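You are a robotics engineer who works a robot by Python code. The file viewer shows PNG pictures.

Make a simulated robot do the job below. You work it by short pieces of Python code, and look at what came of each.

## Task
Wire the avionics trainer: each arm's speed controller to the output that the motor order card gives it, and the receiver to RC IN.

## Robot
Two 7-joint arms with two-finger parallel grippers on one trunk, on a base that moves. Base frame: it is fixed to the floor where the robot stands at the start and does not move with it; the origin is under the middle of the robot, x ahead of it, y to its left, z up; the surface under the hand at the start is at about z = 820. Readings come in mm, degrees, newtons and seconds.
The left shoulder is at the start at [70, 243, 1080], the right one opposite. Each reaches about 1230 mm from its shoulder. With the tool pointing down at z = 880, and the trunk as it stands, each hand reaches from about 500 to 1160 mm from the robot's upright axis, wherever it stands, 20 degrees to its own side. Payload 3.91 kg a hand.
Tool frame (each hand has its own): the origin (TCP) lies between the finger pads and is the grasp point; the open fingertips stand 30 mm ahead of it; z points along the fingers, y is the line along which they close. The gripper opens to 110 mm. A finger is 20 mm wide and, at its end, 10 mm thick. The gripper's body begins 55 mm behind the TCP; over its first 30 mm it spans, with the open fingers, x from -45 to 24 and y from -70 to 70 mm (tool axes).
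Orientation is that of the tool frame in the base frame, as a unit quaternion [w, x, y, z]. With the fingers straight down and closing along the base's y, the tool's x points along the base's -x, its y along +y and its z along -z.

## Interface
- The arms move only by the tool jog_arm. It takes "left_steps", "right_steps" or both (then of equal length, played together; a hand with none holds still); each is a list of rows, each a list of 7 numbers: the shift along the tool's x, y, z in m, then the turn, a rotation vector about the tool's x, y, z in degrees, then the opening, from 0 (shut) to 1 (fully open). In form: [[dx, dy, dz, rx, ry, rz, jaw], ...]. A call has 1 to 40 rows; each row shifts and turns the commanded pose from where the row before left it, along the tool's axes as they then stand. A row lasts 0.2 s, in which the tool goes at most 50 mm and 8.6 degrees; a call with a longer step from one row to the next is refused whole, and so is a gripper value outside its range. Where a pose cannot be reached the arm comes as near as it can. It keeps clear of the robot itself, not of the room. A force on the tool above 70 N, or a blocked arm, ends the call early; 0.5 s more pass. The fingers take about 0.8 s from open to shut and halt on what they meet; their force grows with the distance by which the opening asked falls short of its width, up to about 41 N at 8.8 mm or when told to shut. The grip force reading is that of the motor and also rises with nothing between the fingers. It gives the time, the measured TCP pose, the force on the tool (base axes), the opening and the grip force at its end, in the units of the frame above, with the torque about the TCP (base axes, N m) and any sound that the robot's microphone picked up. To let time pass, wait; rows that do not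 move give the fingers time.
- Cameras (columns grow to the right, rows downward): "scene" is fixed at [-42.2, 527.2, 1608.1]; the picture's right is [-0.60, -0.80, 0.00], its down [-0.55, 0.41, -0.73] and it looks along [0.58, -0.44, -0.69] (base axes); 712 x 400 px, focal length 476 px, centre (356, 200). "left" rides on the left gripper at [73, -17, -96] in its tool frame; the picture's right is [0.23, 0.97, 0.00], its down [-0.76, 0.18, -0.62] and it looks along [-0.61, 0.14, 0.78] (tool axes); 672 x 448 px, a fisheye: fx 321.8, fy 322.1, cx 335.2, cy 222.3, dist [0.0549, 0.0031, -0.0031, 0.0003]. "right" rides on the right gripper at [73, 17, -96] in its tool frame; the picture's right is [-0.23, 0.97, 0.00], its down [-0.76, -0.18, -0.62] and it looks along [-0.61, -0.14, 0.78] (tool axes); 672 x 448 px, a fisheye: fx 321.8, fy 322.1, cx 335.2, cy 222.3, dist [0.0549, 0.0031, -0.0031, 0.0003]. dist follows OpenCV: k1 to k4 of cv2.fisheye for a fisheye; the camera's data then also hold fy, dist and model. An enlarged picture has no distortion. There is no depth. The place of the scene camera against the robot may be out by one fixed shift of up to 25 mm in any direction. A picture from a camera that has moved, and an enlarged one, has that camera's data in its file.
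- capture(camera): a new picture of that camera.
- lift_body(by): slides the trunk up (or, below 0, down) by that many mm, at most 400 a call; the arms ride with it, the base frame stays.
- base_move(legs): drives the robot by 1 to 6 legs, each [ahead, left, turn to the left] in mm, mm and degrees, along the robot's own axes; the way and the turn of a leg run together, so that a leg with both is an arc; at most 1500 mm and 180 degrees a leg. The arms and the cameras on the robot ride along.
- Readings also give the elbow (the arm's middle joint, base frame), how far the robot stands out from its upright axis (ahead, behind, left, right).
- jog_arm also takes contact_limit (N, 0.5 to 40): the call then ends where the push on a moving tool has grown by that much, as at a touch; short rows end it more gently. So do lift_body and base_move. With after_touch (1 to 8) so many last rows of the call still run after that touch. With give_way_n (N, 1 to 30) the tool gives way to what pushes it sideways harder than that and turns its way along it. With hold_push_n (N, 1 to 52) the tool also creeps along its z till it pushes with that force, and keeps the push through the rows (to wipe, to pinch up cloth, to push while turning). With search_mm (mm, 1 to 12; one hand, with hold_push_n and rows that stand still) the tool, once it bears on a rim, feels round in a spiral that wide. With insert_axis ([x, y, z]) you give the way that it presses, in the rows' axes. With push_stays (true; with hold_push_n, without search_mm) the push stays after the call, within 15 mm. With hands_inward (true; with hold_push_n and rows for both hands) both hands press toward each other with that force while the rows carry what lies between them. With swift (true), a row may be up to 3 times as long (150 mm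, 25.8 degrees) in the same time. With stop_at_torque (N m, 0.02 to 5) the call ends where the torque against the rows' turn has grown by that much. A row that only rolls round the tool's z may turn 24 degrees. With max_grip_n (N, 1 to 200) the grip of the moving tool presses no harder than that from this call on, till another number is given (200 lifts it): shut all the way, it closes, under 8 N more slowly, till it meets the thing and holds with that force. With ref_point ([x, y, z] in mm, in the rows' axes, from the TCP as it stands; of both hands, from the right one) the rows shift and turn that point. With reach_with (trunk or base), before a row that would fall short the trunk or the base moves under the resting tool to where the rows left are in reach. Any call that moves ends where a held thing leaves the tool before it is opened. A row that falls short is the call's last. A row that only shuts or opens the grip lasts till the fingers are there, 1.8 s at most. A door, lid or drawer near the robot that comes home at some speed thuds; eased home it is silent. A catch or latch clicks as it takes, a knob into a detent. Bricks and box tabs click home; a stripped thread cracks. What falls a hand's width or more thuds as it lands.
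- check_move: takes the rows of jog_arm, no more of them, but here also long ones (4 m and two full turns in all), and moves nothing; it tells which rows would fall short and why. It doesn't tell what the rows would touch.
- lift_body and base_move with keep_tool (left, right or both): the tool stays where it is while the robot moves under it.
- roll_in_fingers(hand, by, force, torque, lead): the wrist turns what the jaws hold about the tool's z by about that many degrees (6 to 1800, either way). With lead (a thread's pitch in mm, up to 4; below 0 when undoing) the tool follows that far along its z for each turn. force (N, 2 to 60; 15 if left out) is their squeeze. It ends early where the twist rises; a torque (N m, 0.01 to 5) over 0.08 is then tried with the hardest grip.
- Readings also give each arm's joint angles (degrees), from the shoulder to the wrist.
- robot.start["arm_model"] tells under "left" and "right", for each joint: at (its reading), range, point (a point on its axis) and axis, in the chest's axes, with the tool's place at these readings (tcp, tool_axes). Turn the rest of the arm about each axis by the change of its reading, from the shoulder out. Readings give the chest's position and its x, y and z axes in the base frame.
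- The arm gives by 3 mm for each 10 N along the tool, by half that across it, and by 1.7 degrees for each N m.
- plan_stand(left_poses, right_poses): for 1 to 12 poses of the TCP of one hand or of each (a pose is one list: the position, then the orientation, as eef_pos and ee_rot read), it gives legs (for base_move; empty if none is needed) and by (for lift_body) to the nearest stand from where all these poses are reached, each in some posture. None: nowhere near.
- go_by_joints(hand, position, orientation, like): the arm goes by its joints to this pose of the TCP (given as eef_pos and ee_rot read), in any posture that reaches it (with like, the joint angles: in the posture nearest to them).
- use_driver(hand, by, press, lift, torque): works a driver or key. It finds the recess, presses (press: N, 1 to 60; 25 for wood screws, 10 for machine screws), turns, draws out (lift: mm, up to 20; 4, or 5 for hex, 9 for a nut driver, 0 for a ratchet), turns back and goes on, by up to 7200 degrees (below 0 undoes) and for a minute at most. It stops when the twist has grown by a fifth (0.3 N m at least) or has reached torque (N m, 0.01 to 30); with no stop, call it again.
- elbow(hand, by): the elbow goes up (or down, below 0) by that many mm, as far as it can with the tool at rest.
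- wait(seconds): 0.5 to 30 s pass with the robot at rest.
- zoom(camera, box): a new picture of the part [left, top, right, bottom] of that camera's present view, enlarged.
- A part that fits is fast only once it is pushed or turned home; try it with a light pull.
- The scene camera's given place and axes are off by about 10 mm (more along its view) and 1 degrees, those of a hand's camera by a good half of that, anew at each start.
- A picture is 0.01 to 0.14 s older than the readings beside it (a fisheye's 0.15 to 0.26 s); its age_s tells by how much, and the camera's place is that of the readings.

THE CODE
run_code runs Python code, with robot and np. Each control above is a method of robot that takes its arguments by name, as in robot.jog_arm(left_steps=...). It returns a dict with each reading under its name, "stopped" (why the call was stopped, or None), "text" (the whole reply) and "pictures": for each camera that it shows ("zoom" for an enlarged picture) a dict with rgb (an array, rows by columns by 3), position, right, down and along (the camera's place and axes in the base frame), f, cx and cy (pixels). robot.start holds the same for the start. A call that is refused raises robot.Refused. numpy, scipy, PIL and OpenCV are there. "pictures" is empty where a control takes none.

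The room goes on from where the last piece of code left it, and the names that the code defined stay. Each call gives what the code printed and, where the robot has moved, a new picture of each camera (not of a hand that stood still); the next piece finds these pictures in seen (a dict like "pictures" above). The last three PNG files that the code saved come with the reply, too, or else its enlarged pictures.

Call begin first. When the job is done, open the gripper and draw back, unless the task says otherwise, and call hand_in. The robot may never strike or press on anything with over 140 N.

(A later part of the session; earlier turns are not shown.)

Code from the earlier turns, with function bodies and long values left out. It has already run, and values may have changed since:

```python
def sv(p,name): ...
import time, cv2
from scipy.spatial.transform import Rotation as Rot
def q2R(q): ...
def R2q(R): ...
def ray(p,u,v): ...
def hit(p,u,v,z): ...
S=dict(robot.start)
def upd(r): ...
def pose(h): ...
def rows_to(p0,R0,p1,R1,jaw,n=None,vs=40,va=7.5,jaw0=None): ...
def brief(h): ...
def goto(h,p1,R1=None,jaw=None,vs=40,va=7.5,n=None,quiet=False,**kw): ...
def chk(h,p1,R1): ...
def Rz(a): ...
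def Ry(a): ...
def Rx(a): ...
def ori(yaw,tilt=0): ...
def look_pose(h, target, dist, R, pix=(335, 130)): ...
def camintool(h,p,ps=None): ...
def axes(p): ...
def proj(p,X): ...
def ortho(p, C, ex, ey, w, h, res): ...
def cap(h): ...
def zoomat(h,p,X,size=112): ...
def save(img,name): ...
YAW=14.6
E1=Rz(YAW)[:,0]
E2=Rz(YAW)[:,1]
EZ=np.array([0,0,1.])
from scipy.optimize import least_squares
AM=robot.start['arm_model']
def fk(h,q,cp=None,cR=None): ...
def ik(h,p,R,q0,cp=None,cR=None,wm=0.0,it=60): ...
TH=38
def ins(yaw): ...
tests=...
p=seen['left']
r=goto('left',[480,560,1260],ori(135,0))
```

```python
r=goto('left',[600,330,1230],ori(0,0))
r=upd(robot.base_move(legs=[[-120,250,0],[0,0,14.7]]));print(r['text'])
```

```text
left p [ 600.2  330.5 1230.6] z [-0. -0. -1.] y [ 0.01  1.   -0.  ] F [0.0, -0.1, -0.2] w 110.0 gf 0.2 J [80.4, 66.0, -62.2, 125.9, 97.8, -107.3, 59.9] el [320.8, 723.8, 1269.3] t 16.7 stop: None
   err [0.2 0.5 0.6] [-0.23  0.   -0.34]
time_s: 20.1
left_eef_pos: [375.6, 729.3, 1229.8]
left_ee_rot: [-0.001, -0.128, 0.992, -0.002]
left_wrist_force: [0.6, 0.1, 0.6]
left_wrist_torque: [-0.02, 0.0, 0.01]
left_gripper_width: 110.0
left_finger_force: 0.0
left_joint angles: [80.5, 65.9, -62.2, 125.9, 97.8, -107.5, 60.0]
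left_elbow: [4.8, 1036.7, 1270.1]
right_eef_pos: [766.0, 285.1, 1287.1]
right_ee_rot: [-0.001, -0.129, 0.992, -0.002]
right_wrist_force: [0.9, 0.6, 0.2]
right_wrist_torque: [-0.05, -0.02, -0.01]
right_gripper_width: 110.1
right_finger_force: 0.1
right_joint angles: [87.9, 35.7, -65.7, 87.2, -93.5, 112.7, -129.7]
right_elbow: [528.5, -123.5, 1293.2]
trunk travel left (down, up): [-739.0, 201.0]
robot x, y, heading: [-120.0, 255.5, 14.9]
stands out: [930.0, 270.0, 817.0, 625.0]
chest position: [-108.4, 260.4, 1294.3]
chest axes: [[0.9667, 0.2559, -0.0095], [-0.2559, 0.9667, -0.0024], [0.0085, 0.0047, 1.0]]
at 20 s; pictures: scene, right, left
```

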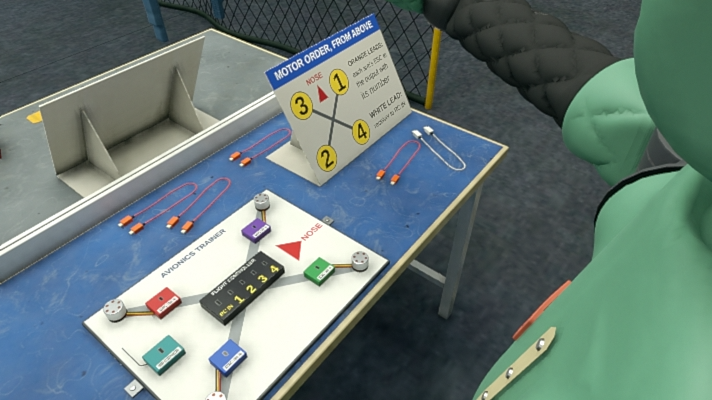

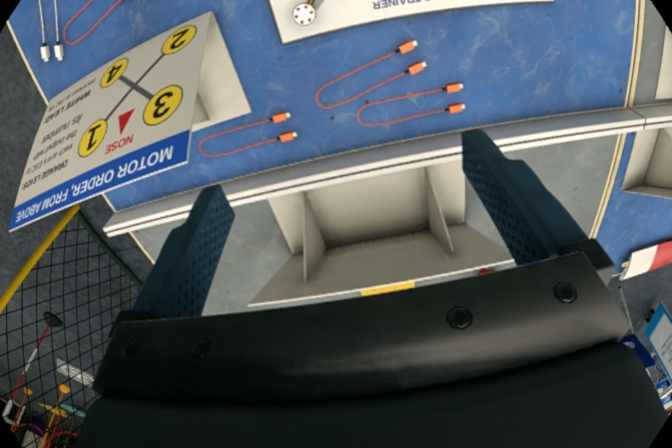

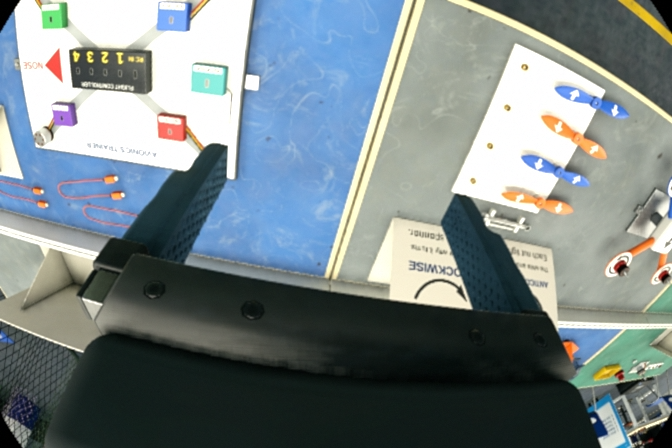

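```python
def T(a,b,z): return a*E1+b*E2+z*EZ
def tf(X): X=np.asarray(X,float);return np.array([X@E1,X@E2,X[2]])
def tri(obs):
    A=np.zeros((3,3));b=np.zeros(3)
    for p,u,v in obs:
        d=ray(p,u,v);M=np.eye(3)-np.outer(d,d);A+=M;b+=M@np.array(p['position'])
    X=np.linalg.solve(A,b)
    return X,[float(np.linalg.norm(np.cross(ray(p,u,v),X-p['position']))) for p,u,v in obs]
pr,ps=seen['right'],seen['scene']
for n,a,b in [('cardTL',(188,162),(265,73)),('cardTR',(10,231),(374,14)),('cardBL',(215,13),(320,186)),('foot',(250,115),(266,156)),('L3a',(281,118),(246,161)),('L1a',(406,47),(187,227)),('L2b',(455,109),(125,221))]:
    X,e=tri([(pr,*a),(ps,*b)]);print(n,tf(X),e,tf(hit(pr,*a,823)))
print('rail',tf(hit(pr,350,150,820)),tf(hit(pr,350,160,860)))
r=goto('right',T(520,-150,1230),ori(YAW,0))
def mkdet(p,X,big=False,rng=12,res=0.08):
    w=int((6.6+2*rng)/res)*res;h=int((13.7+2*rng)/res)*res
    im=ortho(p,X,-E2,-E1,w+1e-6,h+1e-6,res)
    g=im.min(2).astype(np.float32)
    g=cv2.GaussianBlur(g,(0,0),1.0)
    g=cv2.morphologyEx(g,cv2.MORPH_TOPHAT,np.ones((21,21),np.uint8))
    L=13.6 if big else 10.6
    xs=(np.arange(111)-55)*res;ys=(np.arange(199)-99)*res
    xx,yy=np.meshgrid(abs(xs),abs(ys))
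    def box(a,b): return np.clip((a-xx)/res+.5,0,1)*np.clip((b-yy)/res+.5,0,1)
    tp=cv2.GaussianBlur((box(3.3,L/2)-box(2.5,L/2-.8)).astype(np.float32),(0,0),1.5)
    m=cv2.matchTemplate(g,tp,cv2.TM_CCOEFF_NORMED);_,sc,_,(j,i)=cv2.minMaxLoc(m)
    dj=di=0
    if 0<i<m.shape[0]-1 and 0<j<m.shape[1]-1:
        dj=0.5*(m[i,j-1]-m[i,j+1])/(m[i,j-1]-2*m[i,j]+m[i,j+1]);di=0.5*(m[i-1,j]-m[i+1,j])/(m[i-1,j]-2*m[i,j]+m[i+1,j])
    u=(j+dj+55-(im.shape[1]-1)/2)*res;v=(i+di+99-(im.shape[0]-1)/2)*res
    return np.array(X)-u*E2-v*E1,sc,im
c0=np.array([538.5,385,850]);print(tf(c0))
SOCK={'o4':c0-60*E2,'o3':c0-30*E2,'o2':c0,'o1':c0+30*E2,'rc':c0+60*E2,'G':c0-118*E2-86*E1,'B':c0+117*E2-89*E1,'R':c0+118*E2+88*E1,'P':c0-118*E2+88*E1,'rx':c0+182*E2}
R=ori(YAW,-20);p=look_pose('left',c0,330,R,(335,110));r=goto('left',p,R)
```

```text
cardTL [ 852.   -100.39 1086.57] [8.380306104375277, 8.380306104375322] [ 954.15 -262.15  823.  ]
cardTR [ 873.26 -541.96 1073.92] [3.764410372511574, 3.7644103725113096] [  976.92 -1048.83   823.  ]
cardBL [703.11 -98.03 836.94] [7.09086142155706, 7.0908614215570855] [705.53 -96.21 823.  ]
foot [888.7  -96.89 841.48] [6.08510944472886, 6.085109444728866] [896.63 -97.95 823.  ]
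L3a [904.65 -42.64 851.41] [7.11972998445741, 7.119729984457482] [917.32 -43.91 823.  ]
L1a [832.61 188.99 849.32] [2.8730234890123745, 2.8730234890126853] [838.96 195.84 823.  ]
L2b [952.39 262.58 851.25] [1.2552531284073312, 1.2552531284072073] [964.57 272.3  823.  ]
rail [1011.33   64.91  820.  ] [1011.92   63.39  860.  ]
right p [ 539.5  -17.2 1231.5] z [-0. -0. -1.] y [-0.25  0.97  0.  ] F [-0.3, -0.1, -0.6] w 110.1 gf 0.0 J [97.6, 79.0, -80.8, 125.7, -79.2, 102.5, -132.0] el [273.7, -432.3, 1312.3] t 23.4 stop: None
   err [-1.52 -3.12  1.5 ] [-0.01  0.11  0.1 ]
[618.16 236.83 850.  ]
left p [ 586.2  393.4 1067. ] z [-0.33 -0.09 -0.94] y [-0.25  0.97  0.  ] F [0.3, 1.2, -0.1] w 110.0 gf 0.1 J [80.4, 22.7, -80.9, 95.0, 100.3, -101.8, 74.0] el [331.9, 802.4, 1202.8] t 26.8 stop: None
   err [1.54 2.71 1.49] [ 0.03 -0.03  0.09]
at 27 s; pictures: scene, right, left
```

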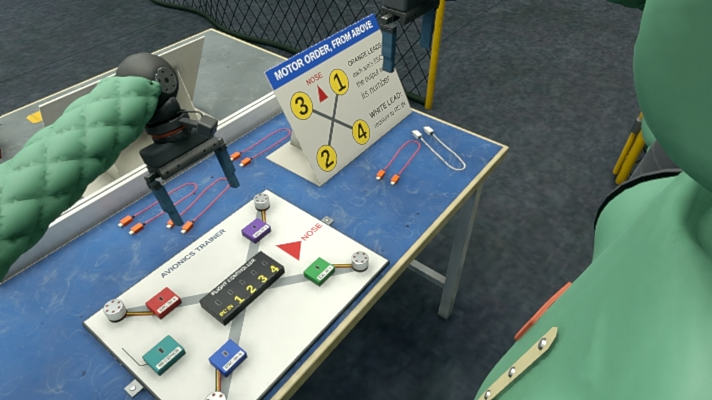

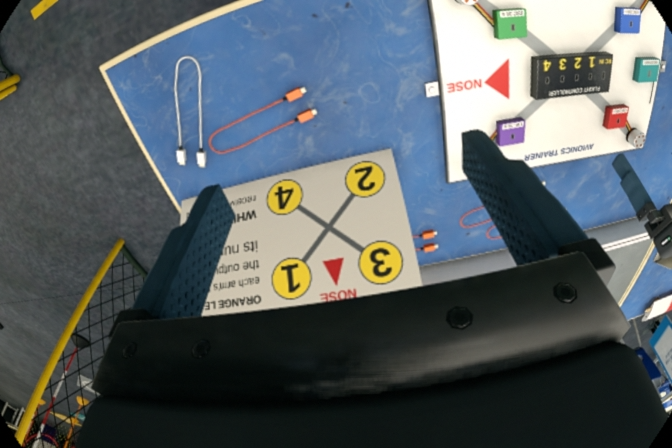

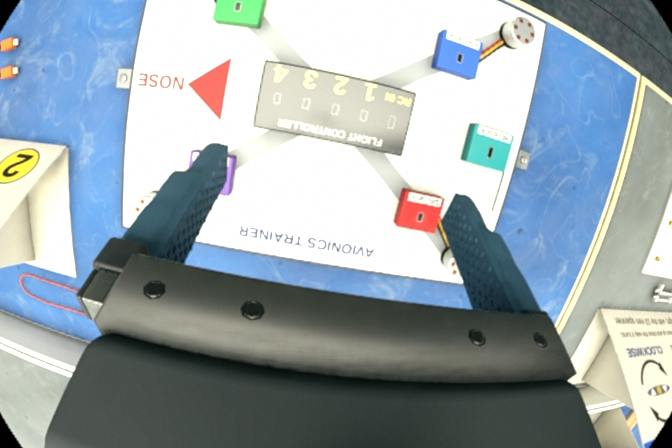

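```python
DATA=[]
def free(h,u,v):
    if h=='right': u=672-u; 
    if not(12<u<660 and 10<v<260+(u-100)*0.12): return False
    if h=='right': v+=0
    return True
def observe(h,names=None,show=True,rng=12):
    p=cap(h);ims=[];zs=[]
    for n in (names or SOCK):
        X=SOCK[n];u,v=proj(p,X)
        if not free(h,u,v): continue
        z=None
        for zz in zs:
            a,b=proj(zz,X);m=25*zz['f']/np.linalg.norm(X-p['position'])*0.6
            if m<a<zz['rgb'].shape[1]-m and m<b<zz['rgb'].shape[0]-m: z=zz
        if z is None:
            Xc=X+(25*E2 if n in('o4','o2','o3') else 0)*(np.linalg.norm(X-p['position'])>220)
            z=zoomat(h,p,Xc);zs.append(z)
        Xd,sc,im=mkdet(z,X,n in('rc','rx'),rng)
        d=Xd-z['position'];c=axes(z).T@(d/np.linalg.norm(d))
        print(n,tf(Xd),'%.2f'%sc,end=' | ')
        if sc>0.55: DATA.append(dict(h=h,n=n,c=c,pos=np.array(z['position']),A=axes(z),sc=sc,t=S['time_s'],tcp=pose(h)))
        ims.append(cv2.resize(im,None,fx=.4,fy=.4,interpolation=cv2.INTER_AREA))
    print()
    if show and ims: save(np.hstack(ims),'det.png')
observe('left')
print(np.array2string(axes(seen['left']),precision=6),repr(seen['left']['dist'].tolist()))
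```

```text
o4 [621.43 180.03 850.  ] 0.98 | o3 [621.18 209.69 850.  ] 0.98 | o2 [620.93 239.42 850.  ] 0.98 | o1 [620.75 269.37 850.  ] 0.97 | rc [620.5  299.26 850.  ] 0.97 | B [533.1  356.05 850.  ] 0.97 | R [713.98 358.81 850.  ] 0.98 | P [717.04 120.79 850.  ] 0.25 | rx [622.58 421.88 850.  ] 0.96 | 
[[-0.4524  0.853   0.2604]
 [ 0.8884  0.4055  0.2152]
 [ 0.078   0.3288 -0.9412]] [0.0549, 0.0031, -0.0031, 0.0003]
at 27 s; pictures: det.png
```

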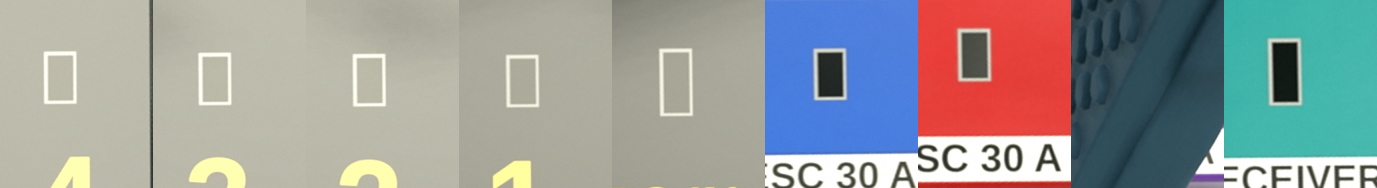

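```python
def view(h,X,dist,yaw,tilt,pix=(335,120),zmin=945,names=None):
    R=ori(YAW+yaw,tilt);p=look_pose(h,X,dist,R,pix)
    while p[2]<zmin: dist+=5;p=look_pose(h,X,dist,R,pix)
    t=chk(h,p,R)
    if not t.startswith('every'): print('SKIP',yaw,tilt,t);return
    goto(h,p,R);upd(robot.wait(seconds=0.6));observe(h,names)
view('left',c0-40*E2,270,-45,5)
view('left',c0,230,-90,30,(335,100))
view('left',c0+20*E2,280,-140,5)
view('left',c0+100*E2,240,-70,-25)
```

```text
left p [ 519.   358.3 1006.5] z [ 0.08 -0.05 -1.  ] y [ 0.5   0.86 -0.  ] F [-0.5, 0.0, 0.0] w 110.0 gf 0.0 J [78.0, 26.5, -86.2, 114.1, 75.8, -89.0, 41.9] el [307.0, 831.7, 1183.5] t 28.7 stop: None
   err [ 0.82 -1.75  0.17] [-0.1  -0.08  0.24]
o4 [624.09 169.3  850.  ] 0.97 | o3 [623.67 199.39 850.  ] 0.96 | o2 [623.26 229.44 850.  ] 0.97 | o1 [622.87 259.5  850.  ] 0.97 | rc [622.46 289.49 850.  ] 0.96 | G [535.45 111.33 850.  ] 0.98 | R [714.9  349.75 850.  ] 0.96 | P [717.04 111.43 850.  ] 0.43 | 
left p [526.6 442.5 961.5] z [ 0.12 -0.48 -0.87] y [0.97 0.24 0.  ] F [-0.3, -0.1, -0.8] w 110.0 gf 0.1 J [69.5, 41.9, -82.6, 114.4, 83.7, -62.1, -21.8] el [191.9, 930.2, 1138.1] t 31.1 stop: None
   err [-0.36  2.11 -1.02] [ 0.2   0.01 -0.56]
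o4 [621.76 187.67 850.  ] 0.66 | o3 [621.22 213.31 850.  ] 0.46 | o2 [620.61 244.34 850.  ] 0.46 | o1 [620.52 256.16 850.  ] 0.47 | rc [619.92 286.95 850.  ] 0.49 | G [538.88 129.67 850.  ] 0.40 | P [697.47 124.18 850.  ] 0.39 | 
left p [ 552.2  436.7 1015.8] z [-0.06 -0.07 -1.  ] y [ 0.81 -0.58 -0.01] F [-0.2, 0.1, 0.6] w 110.0 gf 0.1 J [82.2, 31.8, -88.9, 107.9, 87.4, -86.8, -64.4] el [280.1, 874.2, 1221.2] t 33.9 stop: None
   err [ 0.61 -0.63  0.43] [-0.18  0.58 -0.15]
o4 [611.58 182.44 850.  ] 0.46 | o3 [611.39 213.02 850.  ] 0.46 | o2 [611.21 243.47 850.  ] 0.45 | o1 [609.27 273.68 850.  ] 0.42 | rc [609.87 297.67 850.  ] 0.38 | G [535.31 119.98 850.  ] 0.54 | B [524.24 344.63 850.  ] 0.47 | P [716.21 128.83 850.  ] 0.36 | 
left p [538.8 443.  971.2] z [-0.23  0.34 -0.91] y [0.82 0.57 0.  ] F [0.6, 0.3, -0.2] w 110.0 gf 0.0 J [89.7, 22.3, -104.3, 102.2, 90.4, -99.9, 10.2] el [338.4, 805.7, 1274.6] t 37.5 stop: None
   err [-0.14  0.36 -0.99] [-0.25 -0.37  0.14]
o3 [621.39 198.4  850.  ] 0.95 | o2 [621.19 228.4  850.  ] 0.97 | o1 [620.98 258.31 850.  ] 0.95 | rc [620.74 288.06 850.  ] 0.96 | B [534.16 345.92 850.  ] 0.94 | R [713.1  347.55 850.  ] 0.91 | rx [622.65 409.54 850.  ] 0.95 |
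at 38 s; pictures: scene, left, det.png
```

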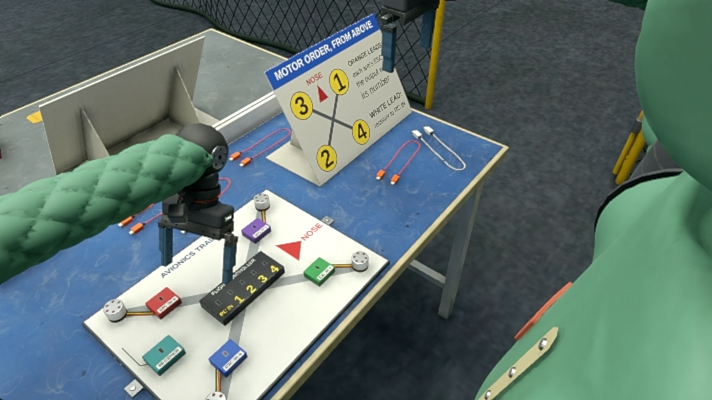

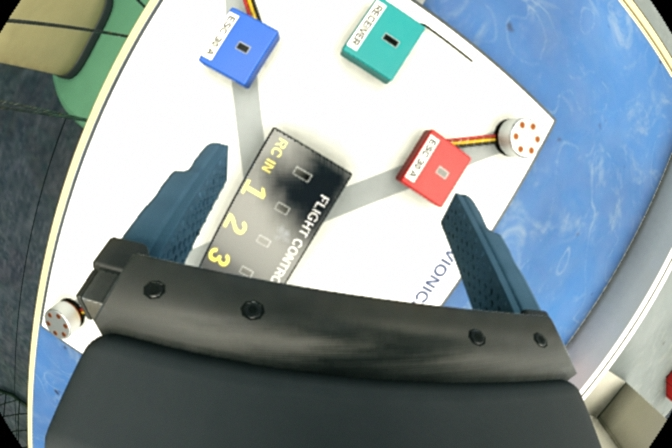

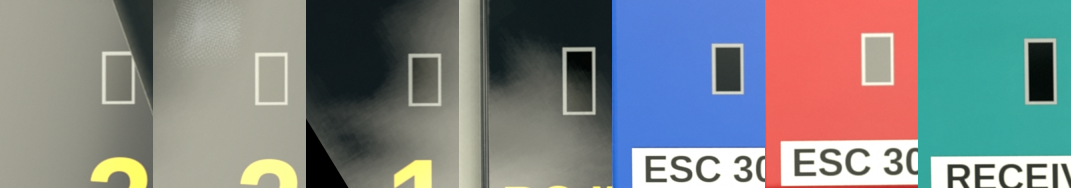

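```python
DATA=[d for d in DATA if d['sc']>0.8]
COR={'left':np.zeros(6),'right':np.zeros(6)}   # shift in camera axes (mm), rotvec in camera axes (deg)
def fix(p,h=None):
    h=h or p['cam']
    if p.get('fixed') or h not in COR: return p
    q=dict(p);A=axes(p);U,_,Vt=np.linalg.svd(A);A=U@Vt
    q['position']=np.array(p['position'])+A@COR[h][:3]
    A=A@Rot.from_rotvec(np.radians(COR[h][3:])).as_matrix()
    q['right'],q['down'],q['along']=A[:,0],A[:,1],A[:,2];q['fixed']=True;q['cam']=h;q['raw']=(np.array(p['position']),axes(p))
    return q
NAMES=list(SOCK);SOCK0={k:v.copy() for k,v in SOCK.items()}
def ba(pervw=0.0,verbose=True):
    views=sorted(set((d['h'],d['t']) for d in DATA))
    def res(x,detail=False):
        out=[];X=x[12:42].reshape(10,3);V=x[42:].reshape(-1,6)
        for d in DATA:
            c=x[:6] if d['h']=='left' else x[6:12];v=V[views.index((d['h'],d['t']))]*pervw
            pos=d['pos']+d['A']@c[:3]+v[:3];A=Rot.from_rotvec(np.radians(v[3:]*0.2)).as_matrix()@d['A']@Rot.from_rotvec(np.radians(c[3:])).as_matrix()
            w=X[NAMES.index(d['n'])]-pos;r=A@d['c']
            out.append((w-r*(r@w))/0.1)
        if detail: return np.array(out)*0.1
        return np.r_[np.ravel(out),x[:3]/5,x[3:6]/.7,x[6:9]/5,x[9:12]/.7,(X-np.array([SOCK0[n] for n in NAMES])).ravel()/30,V.ravel()]
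    x0=np.r_[COR['left'],COR['right'],np.ravel([SOCK[n] for n in NAMES]),np.zeros(6*len(views))]
    s=least_squares(res,x0);x=s.x
    COR['left']=x[:6].copy();COR['right']=x[6:12].copy()
    for i,n in enumerate(NAMES): SOCK[n]=x[12+3*i:15+3*i].copy()
    r=res(x,True)
    if verbose:
        print('COR',COR,'rms',np.sqrt((r**2).sum(1).mean()))
        for n in NAMES: print(n,tf(SOCK[n]),sum(d['n']==n for d in DATA))
        for i,vw in enumerate(views):
            k=[j for j,d in enumerate(DATA) if (d['h'],d['t'])==vw];print(vw,len(k),'mean',r[k].mean(0),'sd',r[k].std(0),x[42+6*i:48+6*i]*pervw)
ba()
def cap(h):
    p=robot.capture(camera=h)['pictures'][h];p['cam']=h;return fix(p)
def zoomat(h,p,X,size=112):
    u,v=proj(p,X);W,H=(712,400) if h=='scene' else (672,448)
    l=int(np.clip(u-size/2,0,W-size));t=int(np.clip(v-size/2,0,H-size))
    z=robot.zoom(camera=h,box=[l,t,l+size,t+size])['pictures']['zoom'];z['cam']=h;return fix(z)
def observe(h,names=None,show=True,rng=10):
    p=cap(h);ims=[];zs=[]
    for n in (names or SOCK):
        X=SOCK[n];u,v=proj(p,X)
        if not free(h,u,v): continue
        z=None
        for zz in zs:
            a,b=proj(zz,X);m=15*zz['f']/np.linalg.norm(X-p['position'])
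            if m<a<zz['rgb'].shape[1]-m and m<b<zz['rgb'].shape[0]-m: z=zz
        if z is None:
            Xc=X+(25*E2 if n in('o4','o2','o3') else 0)*(np.linalg.norm(X-p['position'])>240)
            z=zoomat(h,p,Xc);zs.append(z)
        Xd,sc,im=mkdet(z,X,n in('rc','rx'),rng)
        d=Xd-z['position'];c=axes(z).T@(d/np.linalg.norm(d))
        print(n,(tf(Xd)-tf(X))[:2],'%.2f'%sc,end=' | ')
        if sc>0.8: DATA.append(dict(h=h,n=n,c=c,pos=z['raw'][0],A=z['raw'][1],sc=sc,t=S['time_s'],tcp=pose(h)))
        ims.append(cv2.resize(im,None,fx=.4,fy=.4,interpolation=cv2.INTER_AREA))
    print()
    if show and ims: save(np.hstack(ims),'det.png')
view('left',c0+20*E2,280,-140,5)
view('left',c0,230,-90,30,(335,100))
ba()
```

```text
COR {'left': array([-3.07, -1.02, -8.86,  1.24, -0.57,  0.8 ]), 'right': array([-0.,  0.,  0.,  0.,  0., -0.])} rms 0.09891032713130188
o4 [610.62 172.15 853.77] 2
o3 [610.77 202.17 854.3 ] 3
o2 [610.99 232.17 854.38] 3
o1 [611.23 262.26 854.55] 3
rc [611.43 292.27 854.72] 3
G [521.38 115.21 853.16] 1
B [522.7  353.04 851.09] 2
R [706.81 351.58 851.21] 3
P [706.16 118.83 850.  ] 0
rx [615.31 417.79 850.49] 2
('left', 26.8) 8 mean [ 0.   -0.01  0.03] sd [0.02 0.1  0.02] [0. 0. 0. 0. 0. 0.]
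('left', 29.3) 7 mean [ 0.01  0.01 -0.01] sd [0.02 0.1  0.03] [0. 0. 0. 0. 0. 0.]
('left', 38.1) 7 mean [ 0.   -0.01 -0.06] sd [0.02 0.03 0.01] [0. 0. 0. 0. 0. 0.]
left p [ 551.8  438.1 1015.9] z [-0.05 -0.07 -1.  ] y [ 0.82 -0.58 -0.  ] F [-0.3, -0.5, 0.9] w 110.0 gf 0.1 J [88.7, 31.6, -95.7, 108.4, 90.8, -82.0, -63.5] el [285.9, 871.5, 1260.8] t 40.8 stop: None
   err [0.21 0.77 0.53] [ 0.3  -0.07  0.22]
o4 [4.87 1.02] 0.97 | o3 [5.08 1.39] 0.98 | o2 [5.08 1.42] 0.98 | o1 [5.06 1.38] 0.98 | rc [5.11 1.29] 0.97 | G [7.49 2.29] 0.98 | B [6.62 0.63] 0.98 | P [ 4.03 -6.74] 0.93 | 
left p [525.9 440.  960.8] z [ 0.12 -0.48 -0.87] y [ 0.97  0.25 -0.  ] F [-0.1, 0.9, -0.3] w 110.0 gf 0.0 J [76.6, 42.2, -90.4, 114.7, 86.8, -57.0, -20.2] el [200.1, 937.5, 1178.7] t 43.4 stop: None
   err [-1.06 -0.39 -1.72] [-0.04  0.17  0.17]
o4 [2.36 1.7 ] 0.97 | o3 [2.22 2.03] 0.98 | o2 [2.06 1.72] 0.98 | o1 [1.81 1.43] 0.98 | rc [1.67 1.15] 0.98 | G [5.23 7.97] 0.78 | R [1.21 0.74] 0.97 | P [ 1.51 -5.96] 0.92 | 
COR {'left': array([ 1.77,  0.01, -7.08,  1.01, -1.36,  0.12]), 'right': array([-0.,  0.,  0.,  0.,  0., -0.])} rms 0.6638480548929035
o4 [613.8  171.52 854.62] 4
o3 [613.92 201.28 854.7 ] 5
o2 [614.03 231.19 854.62] 5
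o1 [614.14 261.14 854.6 ] 5
rc [614.24 290.97 854.49] 5
G [523.96 110.48 848.86] 2
B [525.04 351.16 849.59] 3
R [708.08 350.06 851.3 ] 4
P [707.59 113.21 851.82] 2
rx [616.94 416.21 848.28] 2
('left', 26.8) 8 mean [-0.02 -0.58 -0.03] sd [0.26 0.22 0.15] [0. 0. 0. 0. 0. 0.]
('left', 29.3) 7 mean [0.46 0.5  0.22] sd [0.26 0.21 0.26] [0. 0. 0. 0. 0. 0.]
('left', 38.1) 7 mean [ 0.29  0.33 -0.12] sd [0.23 0.23 0.13] [0. 0. 0. 0. 0. 0.]
('left', 41.4) 8 mean [-0.26 -0.24  0.21] sd [0.2  0.11 0.07] [0. 0. 0. 0. 0. 0.]
('left', 44.0) 7 mean [-0.4   0.12 -0.33] sd [0.41 0.18 0.12] [0. 0. 0. 0. 0. 0.]
at 44 s; pictures: scene, left, det.png
```

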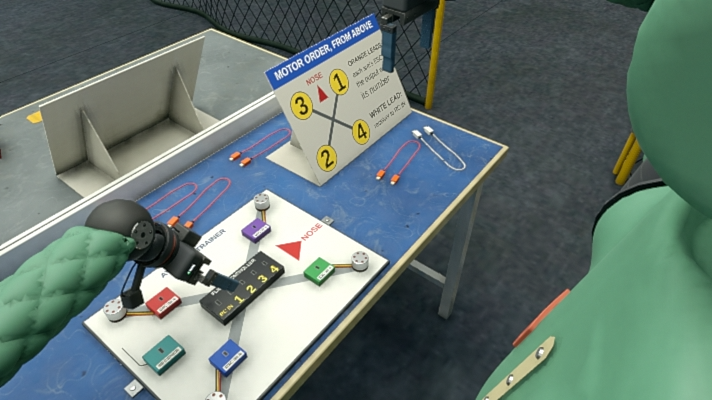

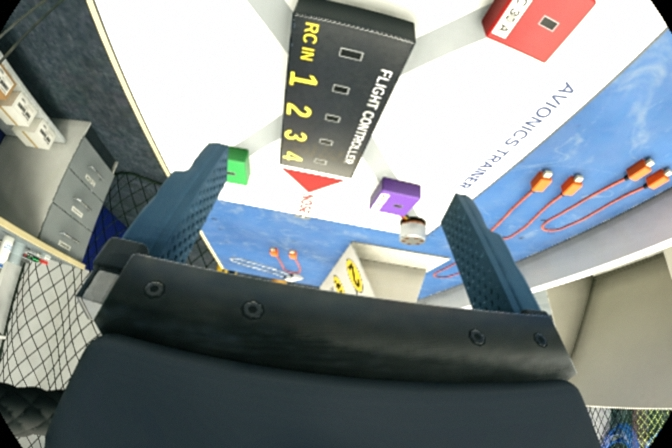

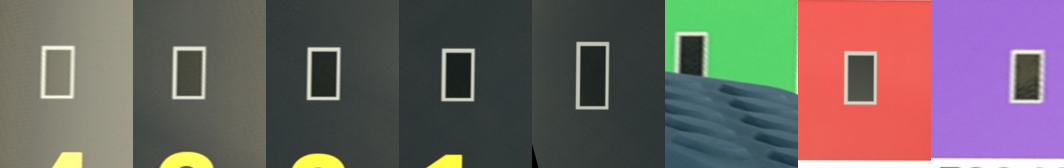

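```python
ba(0.6,False)
view('left',c0+40*E2-40*E1,230,-20,15,(335,110))
view('left',c0-60*E2,270,40,-5,(335,110))
view('left',c0,300,-100,-15,(335,130))
ba(0.6)
LP=(T(560,600,1120),ori(YAW-60,15))
goto('left',*LP)
```

```text
left p [458.1 418.9 970.1] z [ 0.26 -0.02 -0.97] y [ 0.09  1.   -0.  ] F [-0.4, -0.3, -0.6] w 110.0 gf 0.2 J [77.1, 36.2, -91.0, 126.9, 61.9, -84.2, 71.6] el [245.1, 899.3, 1175.0] t 46.5 stop: None
   err [-0.57  1.1   0.6 ] [-0.01 -0.07  0.19]
o4 [0.07 0.69] 0.36 | o3 [-0.02  0.49] 0.98 | o2 [0.01 0.4 ] 0.98 | o1 [-0.11  0.27] 0.98 | rc [-0.24  0.12] 0.98 | G [0.32 0.78] 0.97 | B [ 0.33 -0.06] 0.94 | R [-0.91 -0.14] 0.97 | P [0.18 0.59] 0.95 | rx [-0.43 -0.38] 0.97 | 
left p [ 556.   327.3 1011.9] z [-0.05 -0.07 -1.  ] y [-0.81  0.58 -0.  ] F [0.4, 0.3, 0.3] w 110.0 gf 0.0 J [74.8, 20.8, -79.9, 105.3, 81.0, -95.0, 122.7] el [328.1, 786.2, 1145.9] t 49.3 stop: None
   err [-0.39 -0.59  0.06] [-0.06 -0.13 -0.03]
o4 [ 1.14 -0.66] 0.98 | o3 [ 1.09 -0.79] 0.97 | o2 [ 1.05 -0.91] 0.97 | o1 [ 0.99 -1.18] 0.98 | rc [ 0.95 -1.3 ] 0.98 | B [ 1.3  -1.54] 0.98 | R [ 0.61 -1.46] 0.98 | P [ 1.11 -0.27] 0.98 | rx [ 0.85 -1.68] 0.77 | 
left p [ 531.7  374.8 1035.3] z [-0.02  0.26 -0.97] y [ 1.    0.08 -0.  ] F [-0.5, 0.4, 0.6] w 110.0 gf 0.0 J [91.0, 20.9, -95.9, 109.0, 85.5, -98.9, -12.3] el [347.2, 791.9, 1272.6] t 54.2 stop: None
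   err [ 0.23  1.09 -1.67] [-0.04  0.06 -0.1 ]
o4 [ 1.03 -0.25] 0.98 | o3 [ 1.01 -0.41] 0.97 | o2 [ 0.99 -0.56] 0.97 | o1 [ 0.97 -0.82] 0.97 | rc [ 0.95 -0.95] 0.96 | G [1.57 0.03] 0.97 | B [ 1.39 -1.19] 0.98 | R [ 0.47 -1.11] 0.96 | P [0.7 0.1] 0.97 | 
COR {'left': array([-2.54, -0.12, -6.83,  0.99, -0.42, -0.08]), 'right': array([ 0.,  0., -0.,  0.,  0.,  0.])} rms 0.049328850466417204
o4 [614.66 170.94 854.09] 6
o3 [614.42 200.82 854.04] 8
o2 [614.18 230.72 854.02] 8
o1 [613.95 260.63 853.99] 8
rc [613.69 290.51 853.97] 8
G [526.49 110.56 850.15] 4
B [524.53 349.56 849.74] 6
R [707.82 351.02 850.07] 7
P [709.64 112.13 850.27] 5
rx [615.66 415.05 849.83] 3
('left', 26.8) 8 mean [ 0.   -0.    0.02] sd [0.02 0.06 0.03] [ 0.36 -0.81 -0.4  -0.73 -0.09  0.05]
('left', 29.3) 7 mean [ 0.01 -0.   -0.02] sd [0.02 0.02 0.03] [ 0.84  0.52 -0.4  -0.06 -0.37  0.16]
('left', 38.1) 7 mean [ 0.   -0.   -0.05] sd [0.01 0.02 0.01] [ 0.06  0.12 -0.53  0.1  -0.13  0.09]
('left', 41.4) 8 mean [0.   0.01 0.01] sd [0.02 0.01 0.01] [-0.18 -0.53 -0.19  0.04  0.04 -0.  ]
('left', 44.0) 7 mean [ 0.  0. -0.] sd [0.02 0.01 0.  ] [ 0.14  0.54 -0.27  0.28 -0.03  0.25]
('left', 47.1) 9 mean [-0.02 -0.    0.03] sd [0.02 0.02 0.02] [-0.02 -0.43  0.39  0.17 -0.01  0.01]
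('left', 49.9) 8 mean [-0.    0.02 -0.03] sd [0.01 0.02 0.02] [-0.5   0.13  0.29  0.18  0.23 -0.14]
('left', 54.8) 9 mean [-0.    0.   -0.03] sd [0.02 0.03 0.02] [-0.69  0.48  1.11  0.09  0.3  -0.07]
left p [ 390.   718.8 1121.2] z [ 0.18 -0.19 -0.97] y [ 0.71  0.7  -0.  ] F [-0.1, -0.1, -0.2] w 110.0 gf 0.1 J [86.2, 73.0, -82.5, 128.0, 92.7, -78.7, -5.5] el [-55.5, 1044.5, 1272.7] t 57.8 stop: None
   err [-0.68 -2.98  1.2 ] [-0.04  0.07 -0.04]
at 58 s; pictures: scene, left, det.png
```

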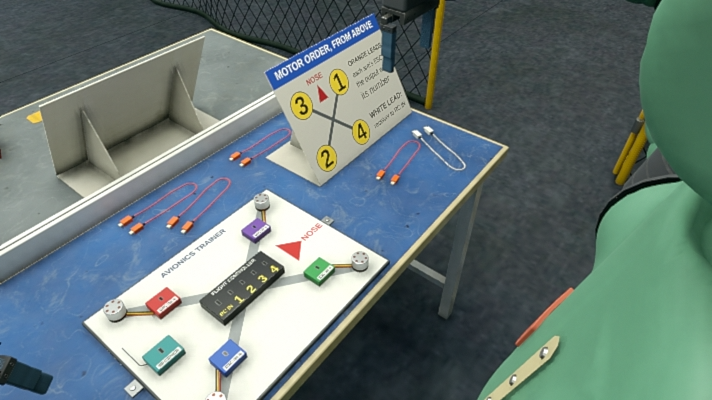

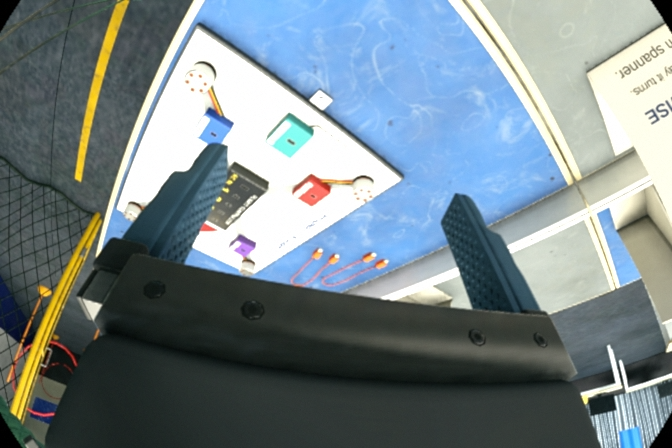

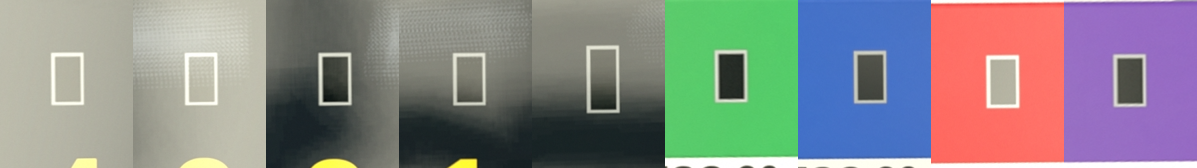

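```python
goto('right',T(560,130,1180),ori(YAW+20,0))
def view(h,X,dist,yaw,tilt,pix=(335,120),zmin=945,names=None,rng=10):
    R=ori(YAW+yaw,tilt);p=look_pose(h,X,dist,R,pix)
    while p[2]<zmin: dist+=5;p=look_pose(h,X,dist,R,pix)
    t=chk(h,p,R)
    if not t.startswith('every'): print('SKIP',yaw,tilt,t);return
    goto(h,p,R);upd(robot.wait(seconds=0.6));observe(h,names,rng=rng)
view('right',c0,330,10,-15,(335,110),rng=14)
view('right',c0,270,50,5,(335,120),rng=14)
ba(0.6,False)
```

```text
right p [ 511.   271.  1179.1] z [ 0.    0.01 -1.  ] y [-0.57  0.82  0.  ] F [0.1, 0.5, 0.1] w 110.1 gf 0.1 J [97.3, 48.6, -86.9, 125.0, -81.7, 93.7, -123.0] el [476.9, -232.1, 1331.8] t 59.9 stop: None
   err [ 1.85  4.04 -0.9 ] [ 0.29 -0.15 -0.16]
right p [ 560.2  400.4 1067.8] z [-0.23 -0.11 -0.97] y [-0.42  0.91 -0.  ] F [-1.5, 0.4, 0.4] w 110.1 gf 0.0 J [90.3, 31.5, -92.7, 104.5, -77.4, 94.1, -116.8] el [540.3, -81.4, 1280.3] t 62.1 stop: None
   err [ 0.54 -2.5   0.85] [-0.1  -0.07  0.23]
o4 [-2.72  1.01] 0.93 | o3 [-2.98  1.33] 0.93 | o2 [-3.27  1.62] 0.95 | o1 [-3.6   1.75] 0.96 | rc [-3.86  2.  ] 0.95 | G [-3.48 -1.09] 0.92 | B [-5.47  2.11] 0.94 | R [-4.16  2.9 ] 0.97 | P [-1.78  1.74] 0.97 | rx [-5.    2.96] 0.94 | 
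right p [ 519.1  358.2 1004.6] z [ 0.04  0.08 -1.  ] y [-0.9   0.43  0.  ] F [0.2, 0.5, -0.3] w 110.1 gf 0.1 J [84.8, 39.8, -95.1, 119.9, -100.7, 80.3, -148.7] el [512.8, -157.6, 1249.2] t 64.4 stop: None
   err [-0.78  0.94  0.09] [-0.08  0.07 -0.11]
o4 [-2.65 -1.64] 0.97 | o3 [-2.96 -1.6 ] 0.96 | o2 [-3.3  -1.68] 0.97 | o1 [-3.61 -1.83] 0.97 | rc [-3.93 -2.05] 0.98 | B [-4.08 -2.74] 0.97 | R [-5.85 -3.04] 0.97 | P [-2.09 -1.29] 0.94 | rx [-5.27 -3.87] 0.98 |
at 65 s; pictures: scene, right, det.png
```

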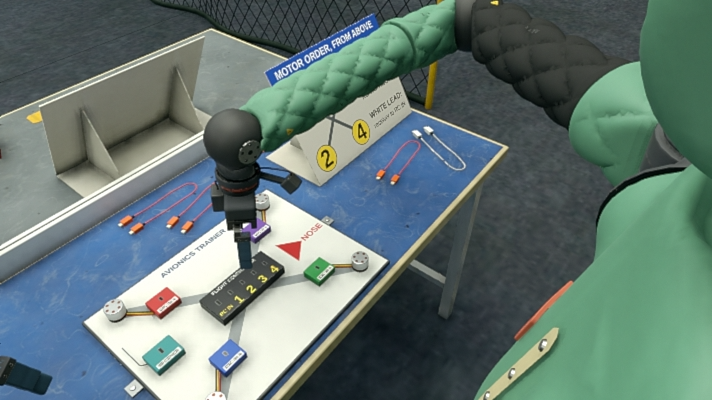

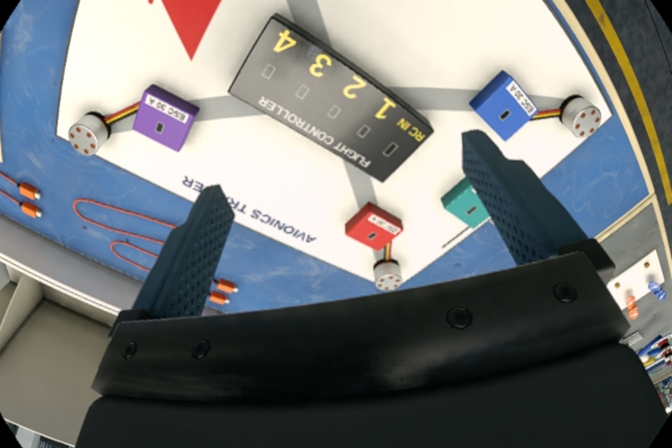

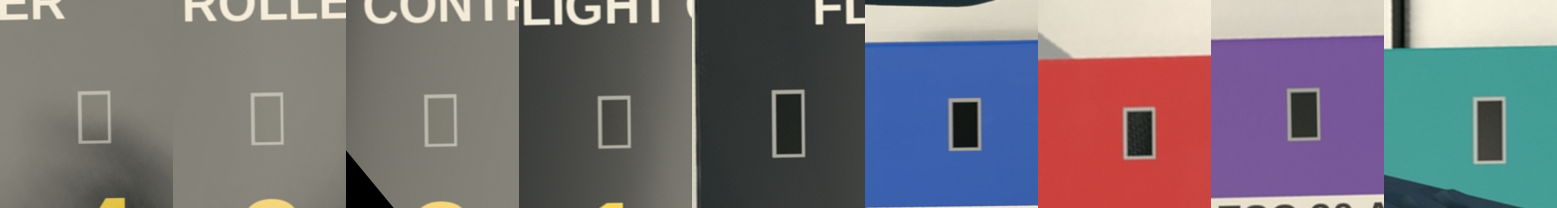

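```python
view('right',c0,230,90,30,(335,100))
view('right',c0-20*E2,280,140,0,(335,120))
view('right',c0-60*E2,240,75,-25,(335,120))
view('right',c0-40*E2-30*E1,240,15,15,(335,110))
view('right',c0+40*E2,270,-35,-5,(335,110))
ba(0.6)
```

```text
SKIP 90 30 right hand would fall short: row 3, 4 (row 3: joint 7 at its end (1 is at the shoulder); short by 16.0 mm and 13.0 degrees; another posture of the arm reaches the last pose; with reach_with the robot looks for a place from which the rows are in reach)
SKIP 140 0 right hand would fall short: row 2, 3, 4, 5, 6, 7 (row 2: joint 7 at its end (1 is at the shoulder); short by 1.0 mm and 3.0 degrees; another posture of the arm reaches the last pose; with reach_with the robot looks for a place from which the rows are in reach)
SKIP 75 -25 right hand would fall short: row 3 (row 3: joint 7 at its end (1 is at the shoulder); short by 6.0 mm and 5.0 degrees; another posture of the arm reaches the last pose; with reach_with the robot looks for a place from which the rows are in reach)
right p [484.9 321.4 976.7] z [ 0.22  0.13 -0.97] y [-0.49  0.87  0.  ] F [-0.4, 0.3, 0.1] w 110.1 gf 0.2 J [79.8, 44.7, -94.6, 129.6, -117.8, 80.7, -107.3] el [487.6, -201.8, 1212.0] t 66.3 stop: None
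   err [-2.62 -0.18  0.65] [ 0.05  0.16 -0.14]
o4 [0.62 0.39] 0.96 | o3 [0.63 0.45] 0.96 | o2 [0.52 0.42] 0.96 | o1 [0.51 0.44] 0.97 | rc [0.49 0.48] 0.96 | G [0.59 0.17] 0.94 | B [0.31 0.56] 0.96 | R [0.72 0.91] 0.95 | P [0.9  0.41] 0.90 | rx [0.46 0.97] 0.96 | 
right p [ 532.9  425.1 1010.2] z [-0.08  0.03 -1.  ] y [0.34 0.94 0.01] F [-0.1, -0.9, 0.0] w 110.1 gf 0.0 J [78.5, 31.8, -85.0, 110.7, -95.6, 90.0, -66.6] el [527.0, -87.6, 1189.8] t 69.1 stop: None
   err [ 1.35 -0.75  0.19] [ 0.25 -0.16  0.33]
o4 [0.2  0.48] 0.98 | o3 [0.19 0.38] 0.98 | o2 [0.16 0.31] 0.96 | o1 [0.14 0.27] 0.97 | rc [0.15 0.23] 0.97 | G [0.4  0.54] 0.97 | R [0.04 0.32] 0.95 | P [0.17 0.68] 0.95 | 
COR {'left': array([-2.79,  0.02, -7.59,  0.98, -0.34, -0.17]), 'right': array([-1.82, -1.56,  1.07, -0.85, -0.03,  0.41])} rms 0.04725746826206523
o4 [614.86 170.74 853.93] 10
o3 [614.56 200.71 853.88] 12
o2 [614.25 230.69 853.83] 12
o1 [613.95 260.69 853.79] 12
rc [613.64 290.67 853.77] 12
G [526.5  109.92 849.96] 7
B [524.06 349.74 849.56] 9
R [707.97 351.62 849.83] 11
P [710.32 111.89 850.06] 9
rx [615.33 415.63 849.76] 6
('left', 26.8) 8 mean [ 0.01 -0.    0.02] sd [0.02 0.06 0.03] [ 0.49 -0.84 -0.33 -0.68 -0.16  0.08]
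('left', 29.3) 7 mean [ 0.01 -0.   -0.02] sd [0.03 0.01 0.02] [ 0.97  0.48 -0.42 -0.12 -0.44  0.15]
('left', 38.1) 7 mean [ 0.   -0.   -0.05] sd [0.02 0.02 0.01] [ 0.04  0.29 -0.64  0.18 -0.01  0.17]
('left', 41.4) 8 mean [0.   0.01 0.01] sd [0.01 0.02 0.02] [-0.17 -0.41 -0.17  0.02  0.04  0.  ]
('left', 44.0) 7 mean [ 0. -0. -0.] sd [0.02 0.01 0.01] [ 0.15  0.53 -0.33  0.32 -0.2   0.33]
('left', 47.1) 9 mean [-0.02 -0.    0.03] sd [0.03 0.02 0.02] [-0.09 -0.44  0.35  0.3   0.04  0.01]
('left', 49.9) 8 mean [-0.    0.02 -0.03] sd [0.02 0.02 0.02] [-0.35  0.16  0.35  0.06  0.13 -0.16]
('left', 54.8) 9 mean [-0.    0.   -0.03] sd [0.02 0.02 0.02] [-0.58  0.5   1.19  0.04  0.38 -0.04]
('right', 62.7) 10 mean [-0.  0.  0.] sd [0.03 0.04 0.01] [-0.01 -0.55 -0.71  0.19  0.16 -0.25]
('right', 65.0) 9 mean [ 0. -0.  0.] sd [0.01 0.02 0.02] [-0.33  0.33  0.69  0.18 -0.2   0.45]
('right', 66.9) 10 mean [ 0.  0. -0.] sd [0.01 0.03 0.02] [-0.12 -0.05 -0.13 -0.13  0.17 -0.21]
('right', 69.7) 8 mean [-0.01  0.01  0.03] sd [0.02 0.02 0.01] [ 0.    0.02  0.15 -0.21 -0.1  -0.12]
at 70 s; pictures: scene, right, det.png
```

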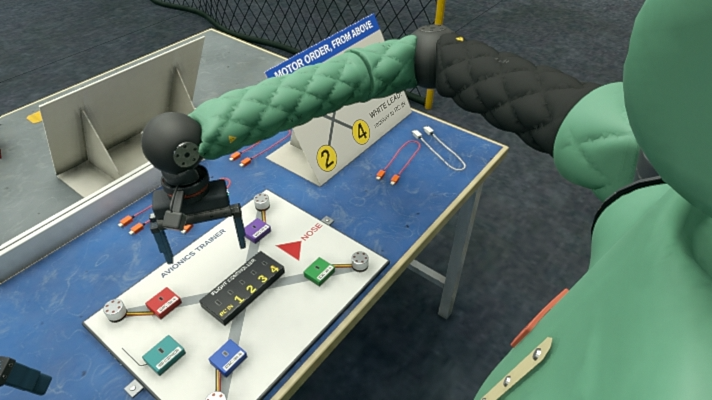

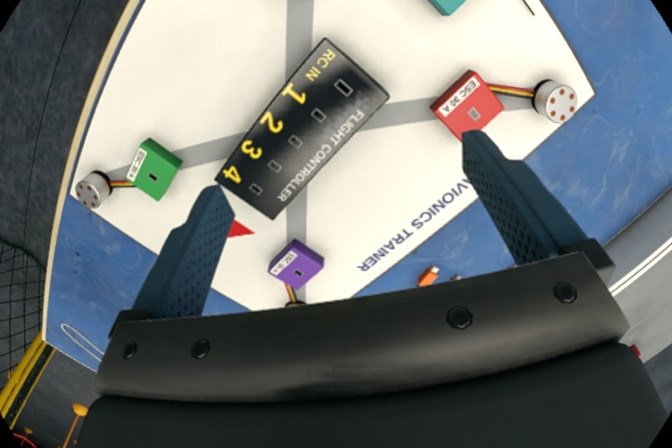

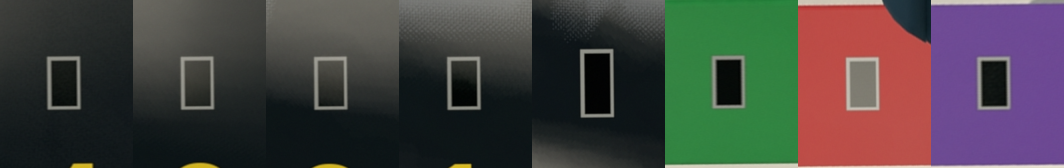

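```python
YAW=15.18;E1=Rz(YAW)[:,0];E2=Rz(YAW)[:,1]
for n in NAMES: print(n,tf(SOCK[n]),end='; ')
goto('right',T(620,200,1050),ori(YAW-90,0),jaw=0.2)
R=ori(YAW-90,30);p=look_pose('left',T(620,200,1080),330,R,(335,150));print(tf(p),chk('left',p,R))
goto('left',p,R)
```

```text
o4 [616.56 164.51 853.93]; o3 [616.56 194.48 853.88]; o2 [616.56 224.46 853.83]; o1 [616.55 254.46 853.79]; rc [616.55 284.44 853.77]; G [527.59 104.58 849.96]; B [527.57 344.41 849.56]; R [711.5  344.43 849.83]; P [711.42 104.69 850.06]; rx [619.5  409.38 849.76]; right p [ 544.2  355.5 1050.9] z [ 0.  0. -1.] y [0.97 0.26 0.  ] F [-0.6, -0.9, 0.1] w 22.1 gf 0.1 J [80.6, 38.4, -82.8, 116.3, -96.6, 94.2, -12.8] el [516.8, -146.9, 1211.6] t 71.7 stop: None
   err [-1.8   0.13  0.9 ] [ 0.02 -0.16 -0.32]
[ 605.2   359.71 1221.98] every row is in reach
left p [ 491.5  505.2 1221.6] z [ 0.14 -0.48 -0.87] y [0.96 0.27 0.  ] F [0.2, 0.2, -0.4] w 110.0 gf 0.1 J [85.7, 49.1, -71.8, 120.4, 103.6, -75.3, -18.2] el [153.2, 975.6, 1263.8] t 74.2 stop: None
   err [ 1.61 -0.43 -0.38] [ 0.1  -0.24  0.2 ]
at 74 s; pictures: scene, right, left
```

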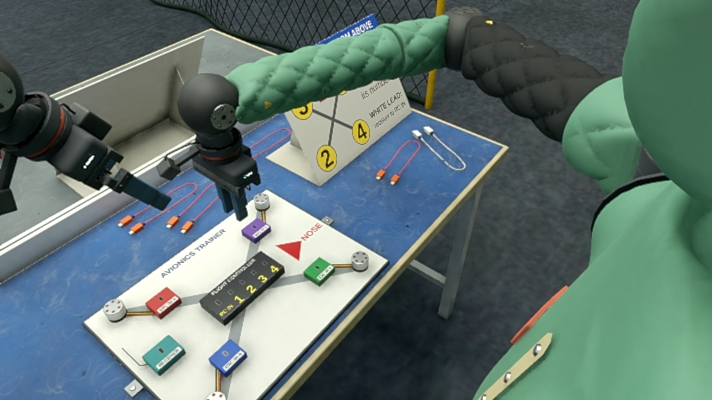

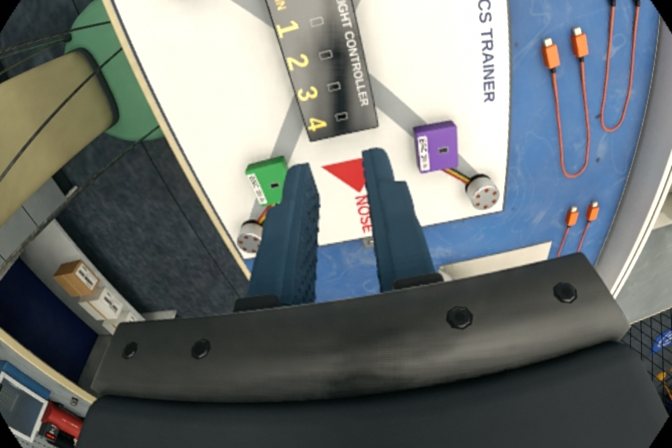

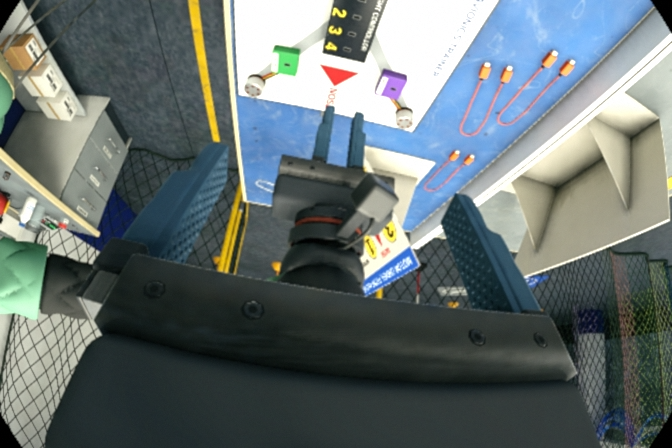

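```python
goto('left',T(605,450,1200),ori(YAW-90,30))
goto('left',T(605,430,1090),ori(YAW-90,38))
goto('right',T(620,200,1050),ori(YAW,0))
pl=cap('left');t,R=pose('right')
z=zoomat('left',pl,t+R@[0,20,-5],130)
im=ortho(z,t+R@[0,21,0],R[:,0],R[:,2],80,100,0.125)
for k in range(-40,41,10):
    cv2.line(im,(int(320+k*8),0),(int(320+k*8),799),(255,255,0) if k else (255,0,0),1);cv2.line(im,(0,int(400+k*8)),(639,int(400+k*8)),(255,255,0) if k else (255,0,0),1)
save(im,'f.png')
z=zoomat('left',pl,t+R@[0,20,-70],330)
im=ortho(z,t+R@[0,0,-80],R[:,0],R[:,2],260,260,0.4)
for k in range(-120,121,20):
    cv2.line(im,(int(325+k*2.5),0),(int(325+k*2.5),799),(255,255,0) if k else (255,0,0),1);cv2.line(im,(0,int(325+k*2.5)),(650,int(325+k*2.5)),(255,255,0) if k!=80 else (255,0,0),1)
save(im,'f2.png')
```

```text
left p [ 462.   595.  1198.6] z [ 0.13 -0.48 -0.87] y [ 0.97  0.26 -0.  ] F [0.7, 0.0, 0.1] w 110.0 gf 0.1 J [84.2, 59.0, -71.9, 121.3, 107.5, -75.9, -27.7] el [72.0, 1017.2, 1257.9] t 76.0 stop: None
   err [-4.06  2.28 -1.4 ] [ 0.15  0.1  -0.14]
left p [ 472.4  572.6 1091.3] z [ 0.16 -0.6  -0.79] y [ 0.96  0.26 -0.  ] F [-0.1, -0.1, 0.0] w 110.0 gf 0.0 J [72.9, 59.1, -73.0, 121.7, 102.7, -63.1, -32.2] el [57.7, 1015.8, 1198.3] t 77.1 stop: None
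   err [ 1.11 -0.82  1.3 ] [-0.15  0.11  0.16]
right p [ 544.1  356.6 1049.8] z [-0. -0. -1.] y [-0.26  0.97 -0.  ] F [0.6, 0.7, 0.4] w 22.1 gf 0.1 J [82.6, 38.5, -85.4, 116.3, -95.6, 92.5, -102.7] el [514.5, -148.3, 1227.9] t 80.7 stop: None
   err [-1.9   1.23 -0.2 ] [-0.24  0.08 -0.23]
at 81 s; pictures: scene, right, left, f.png, f2.png
```

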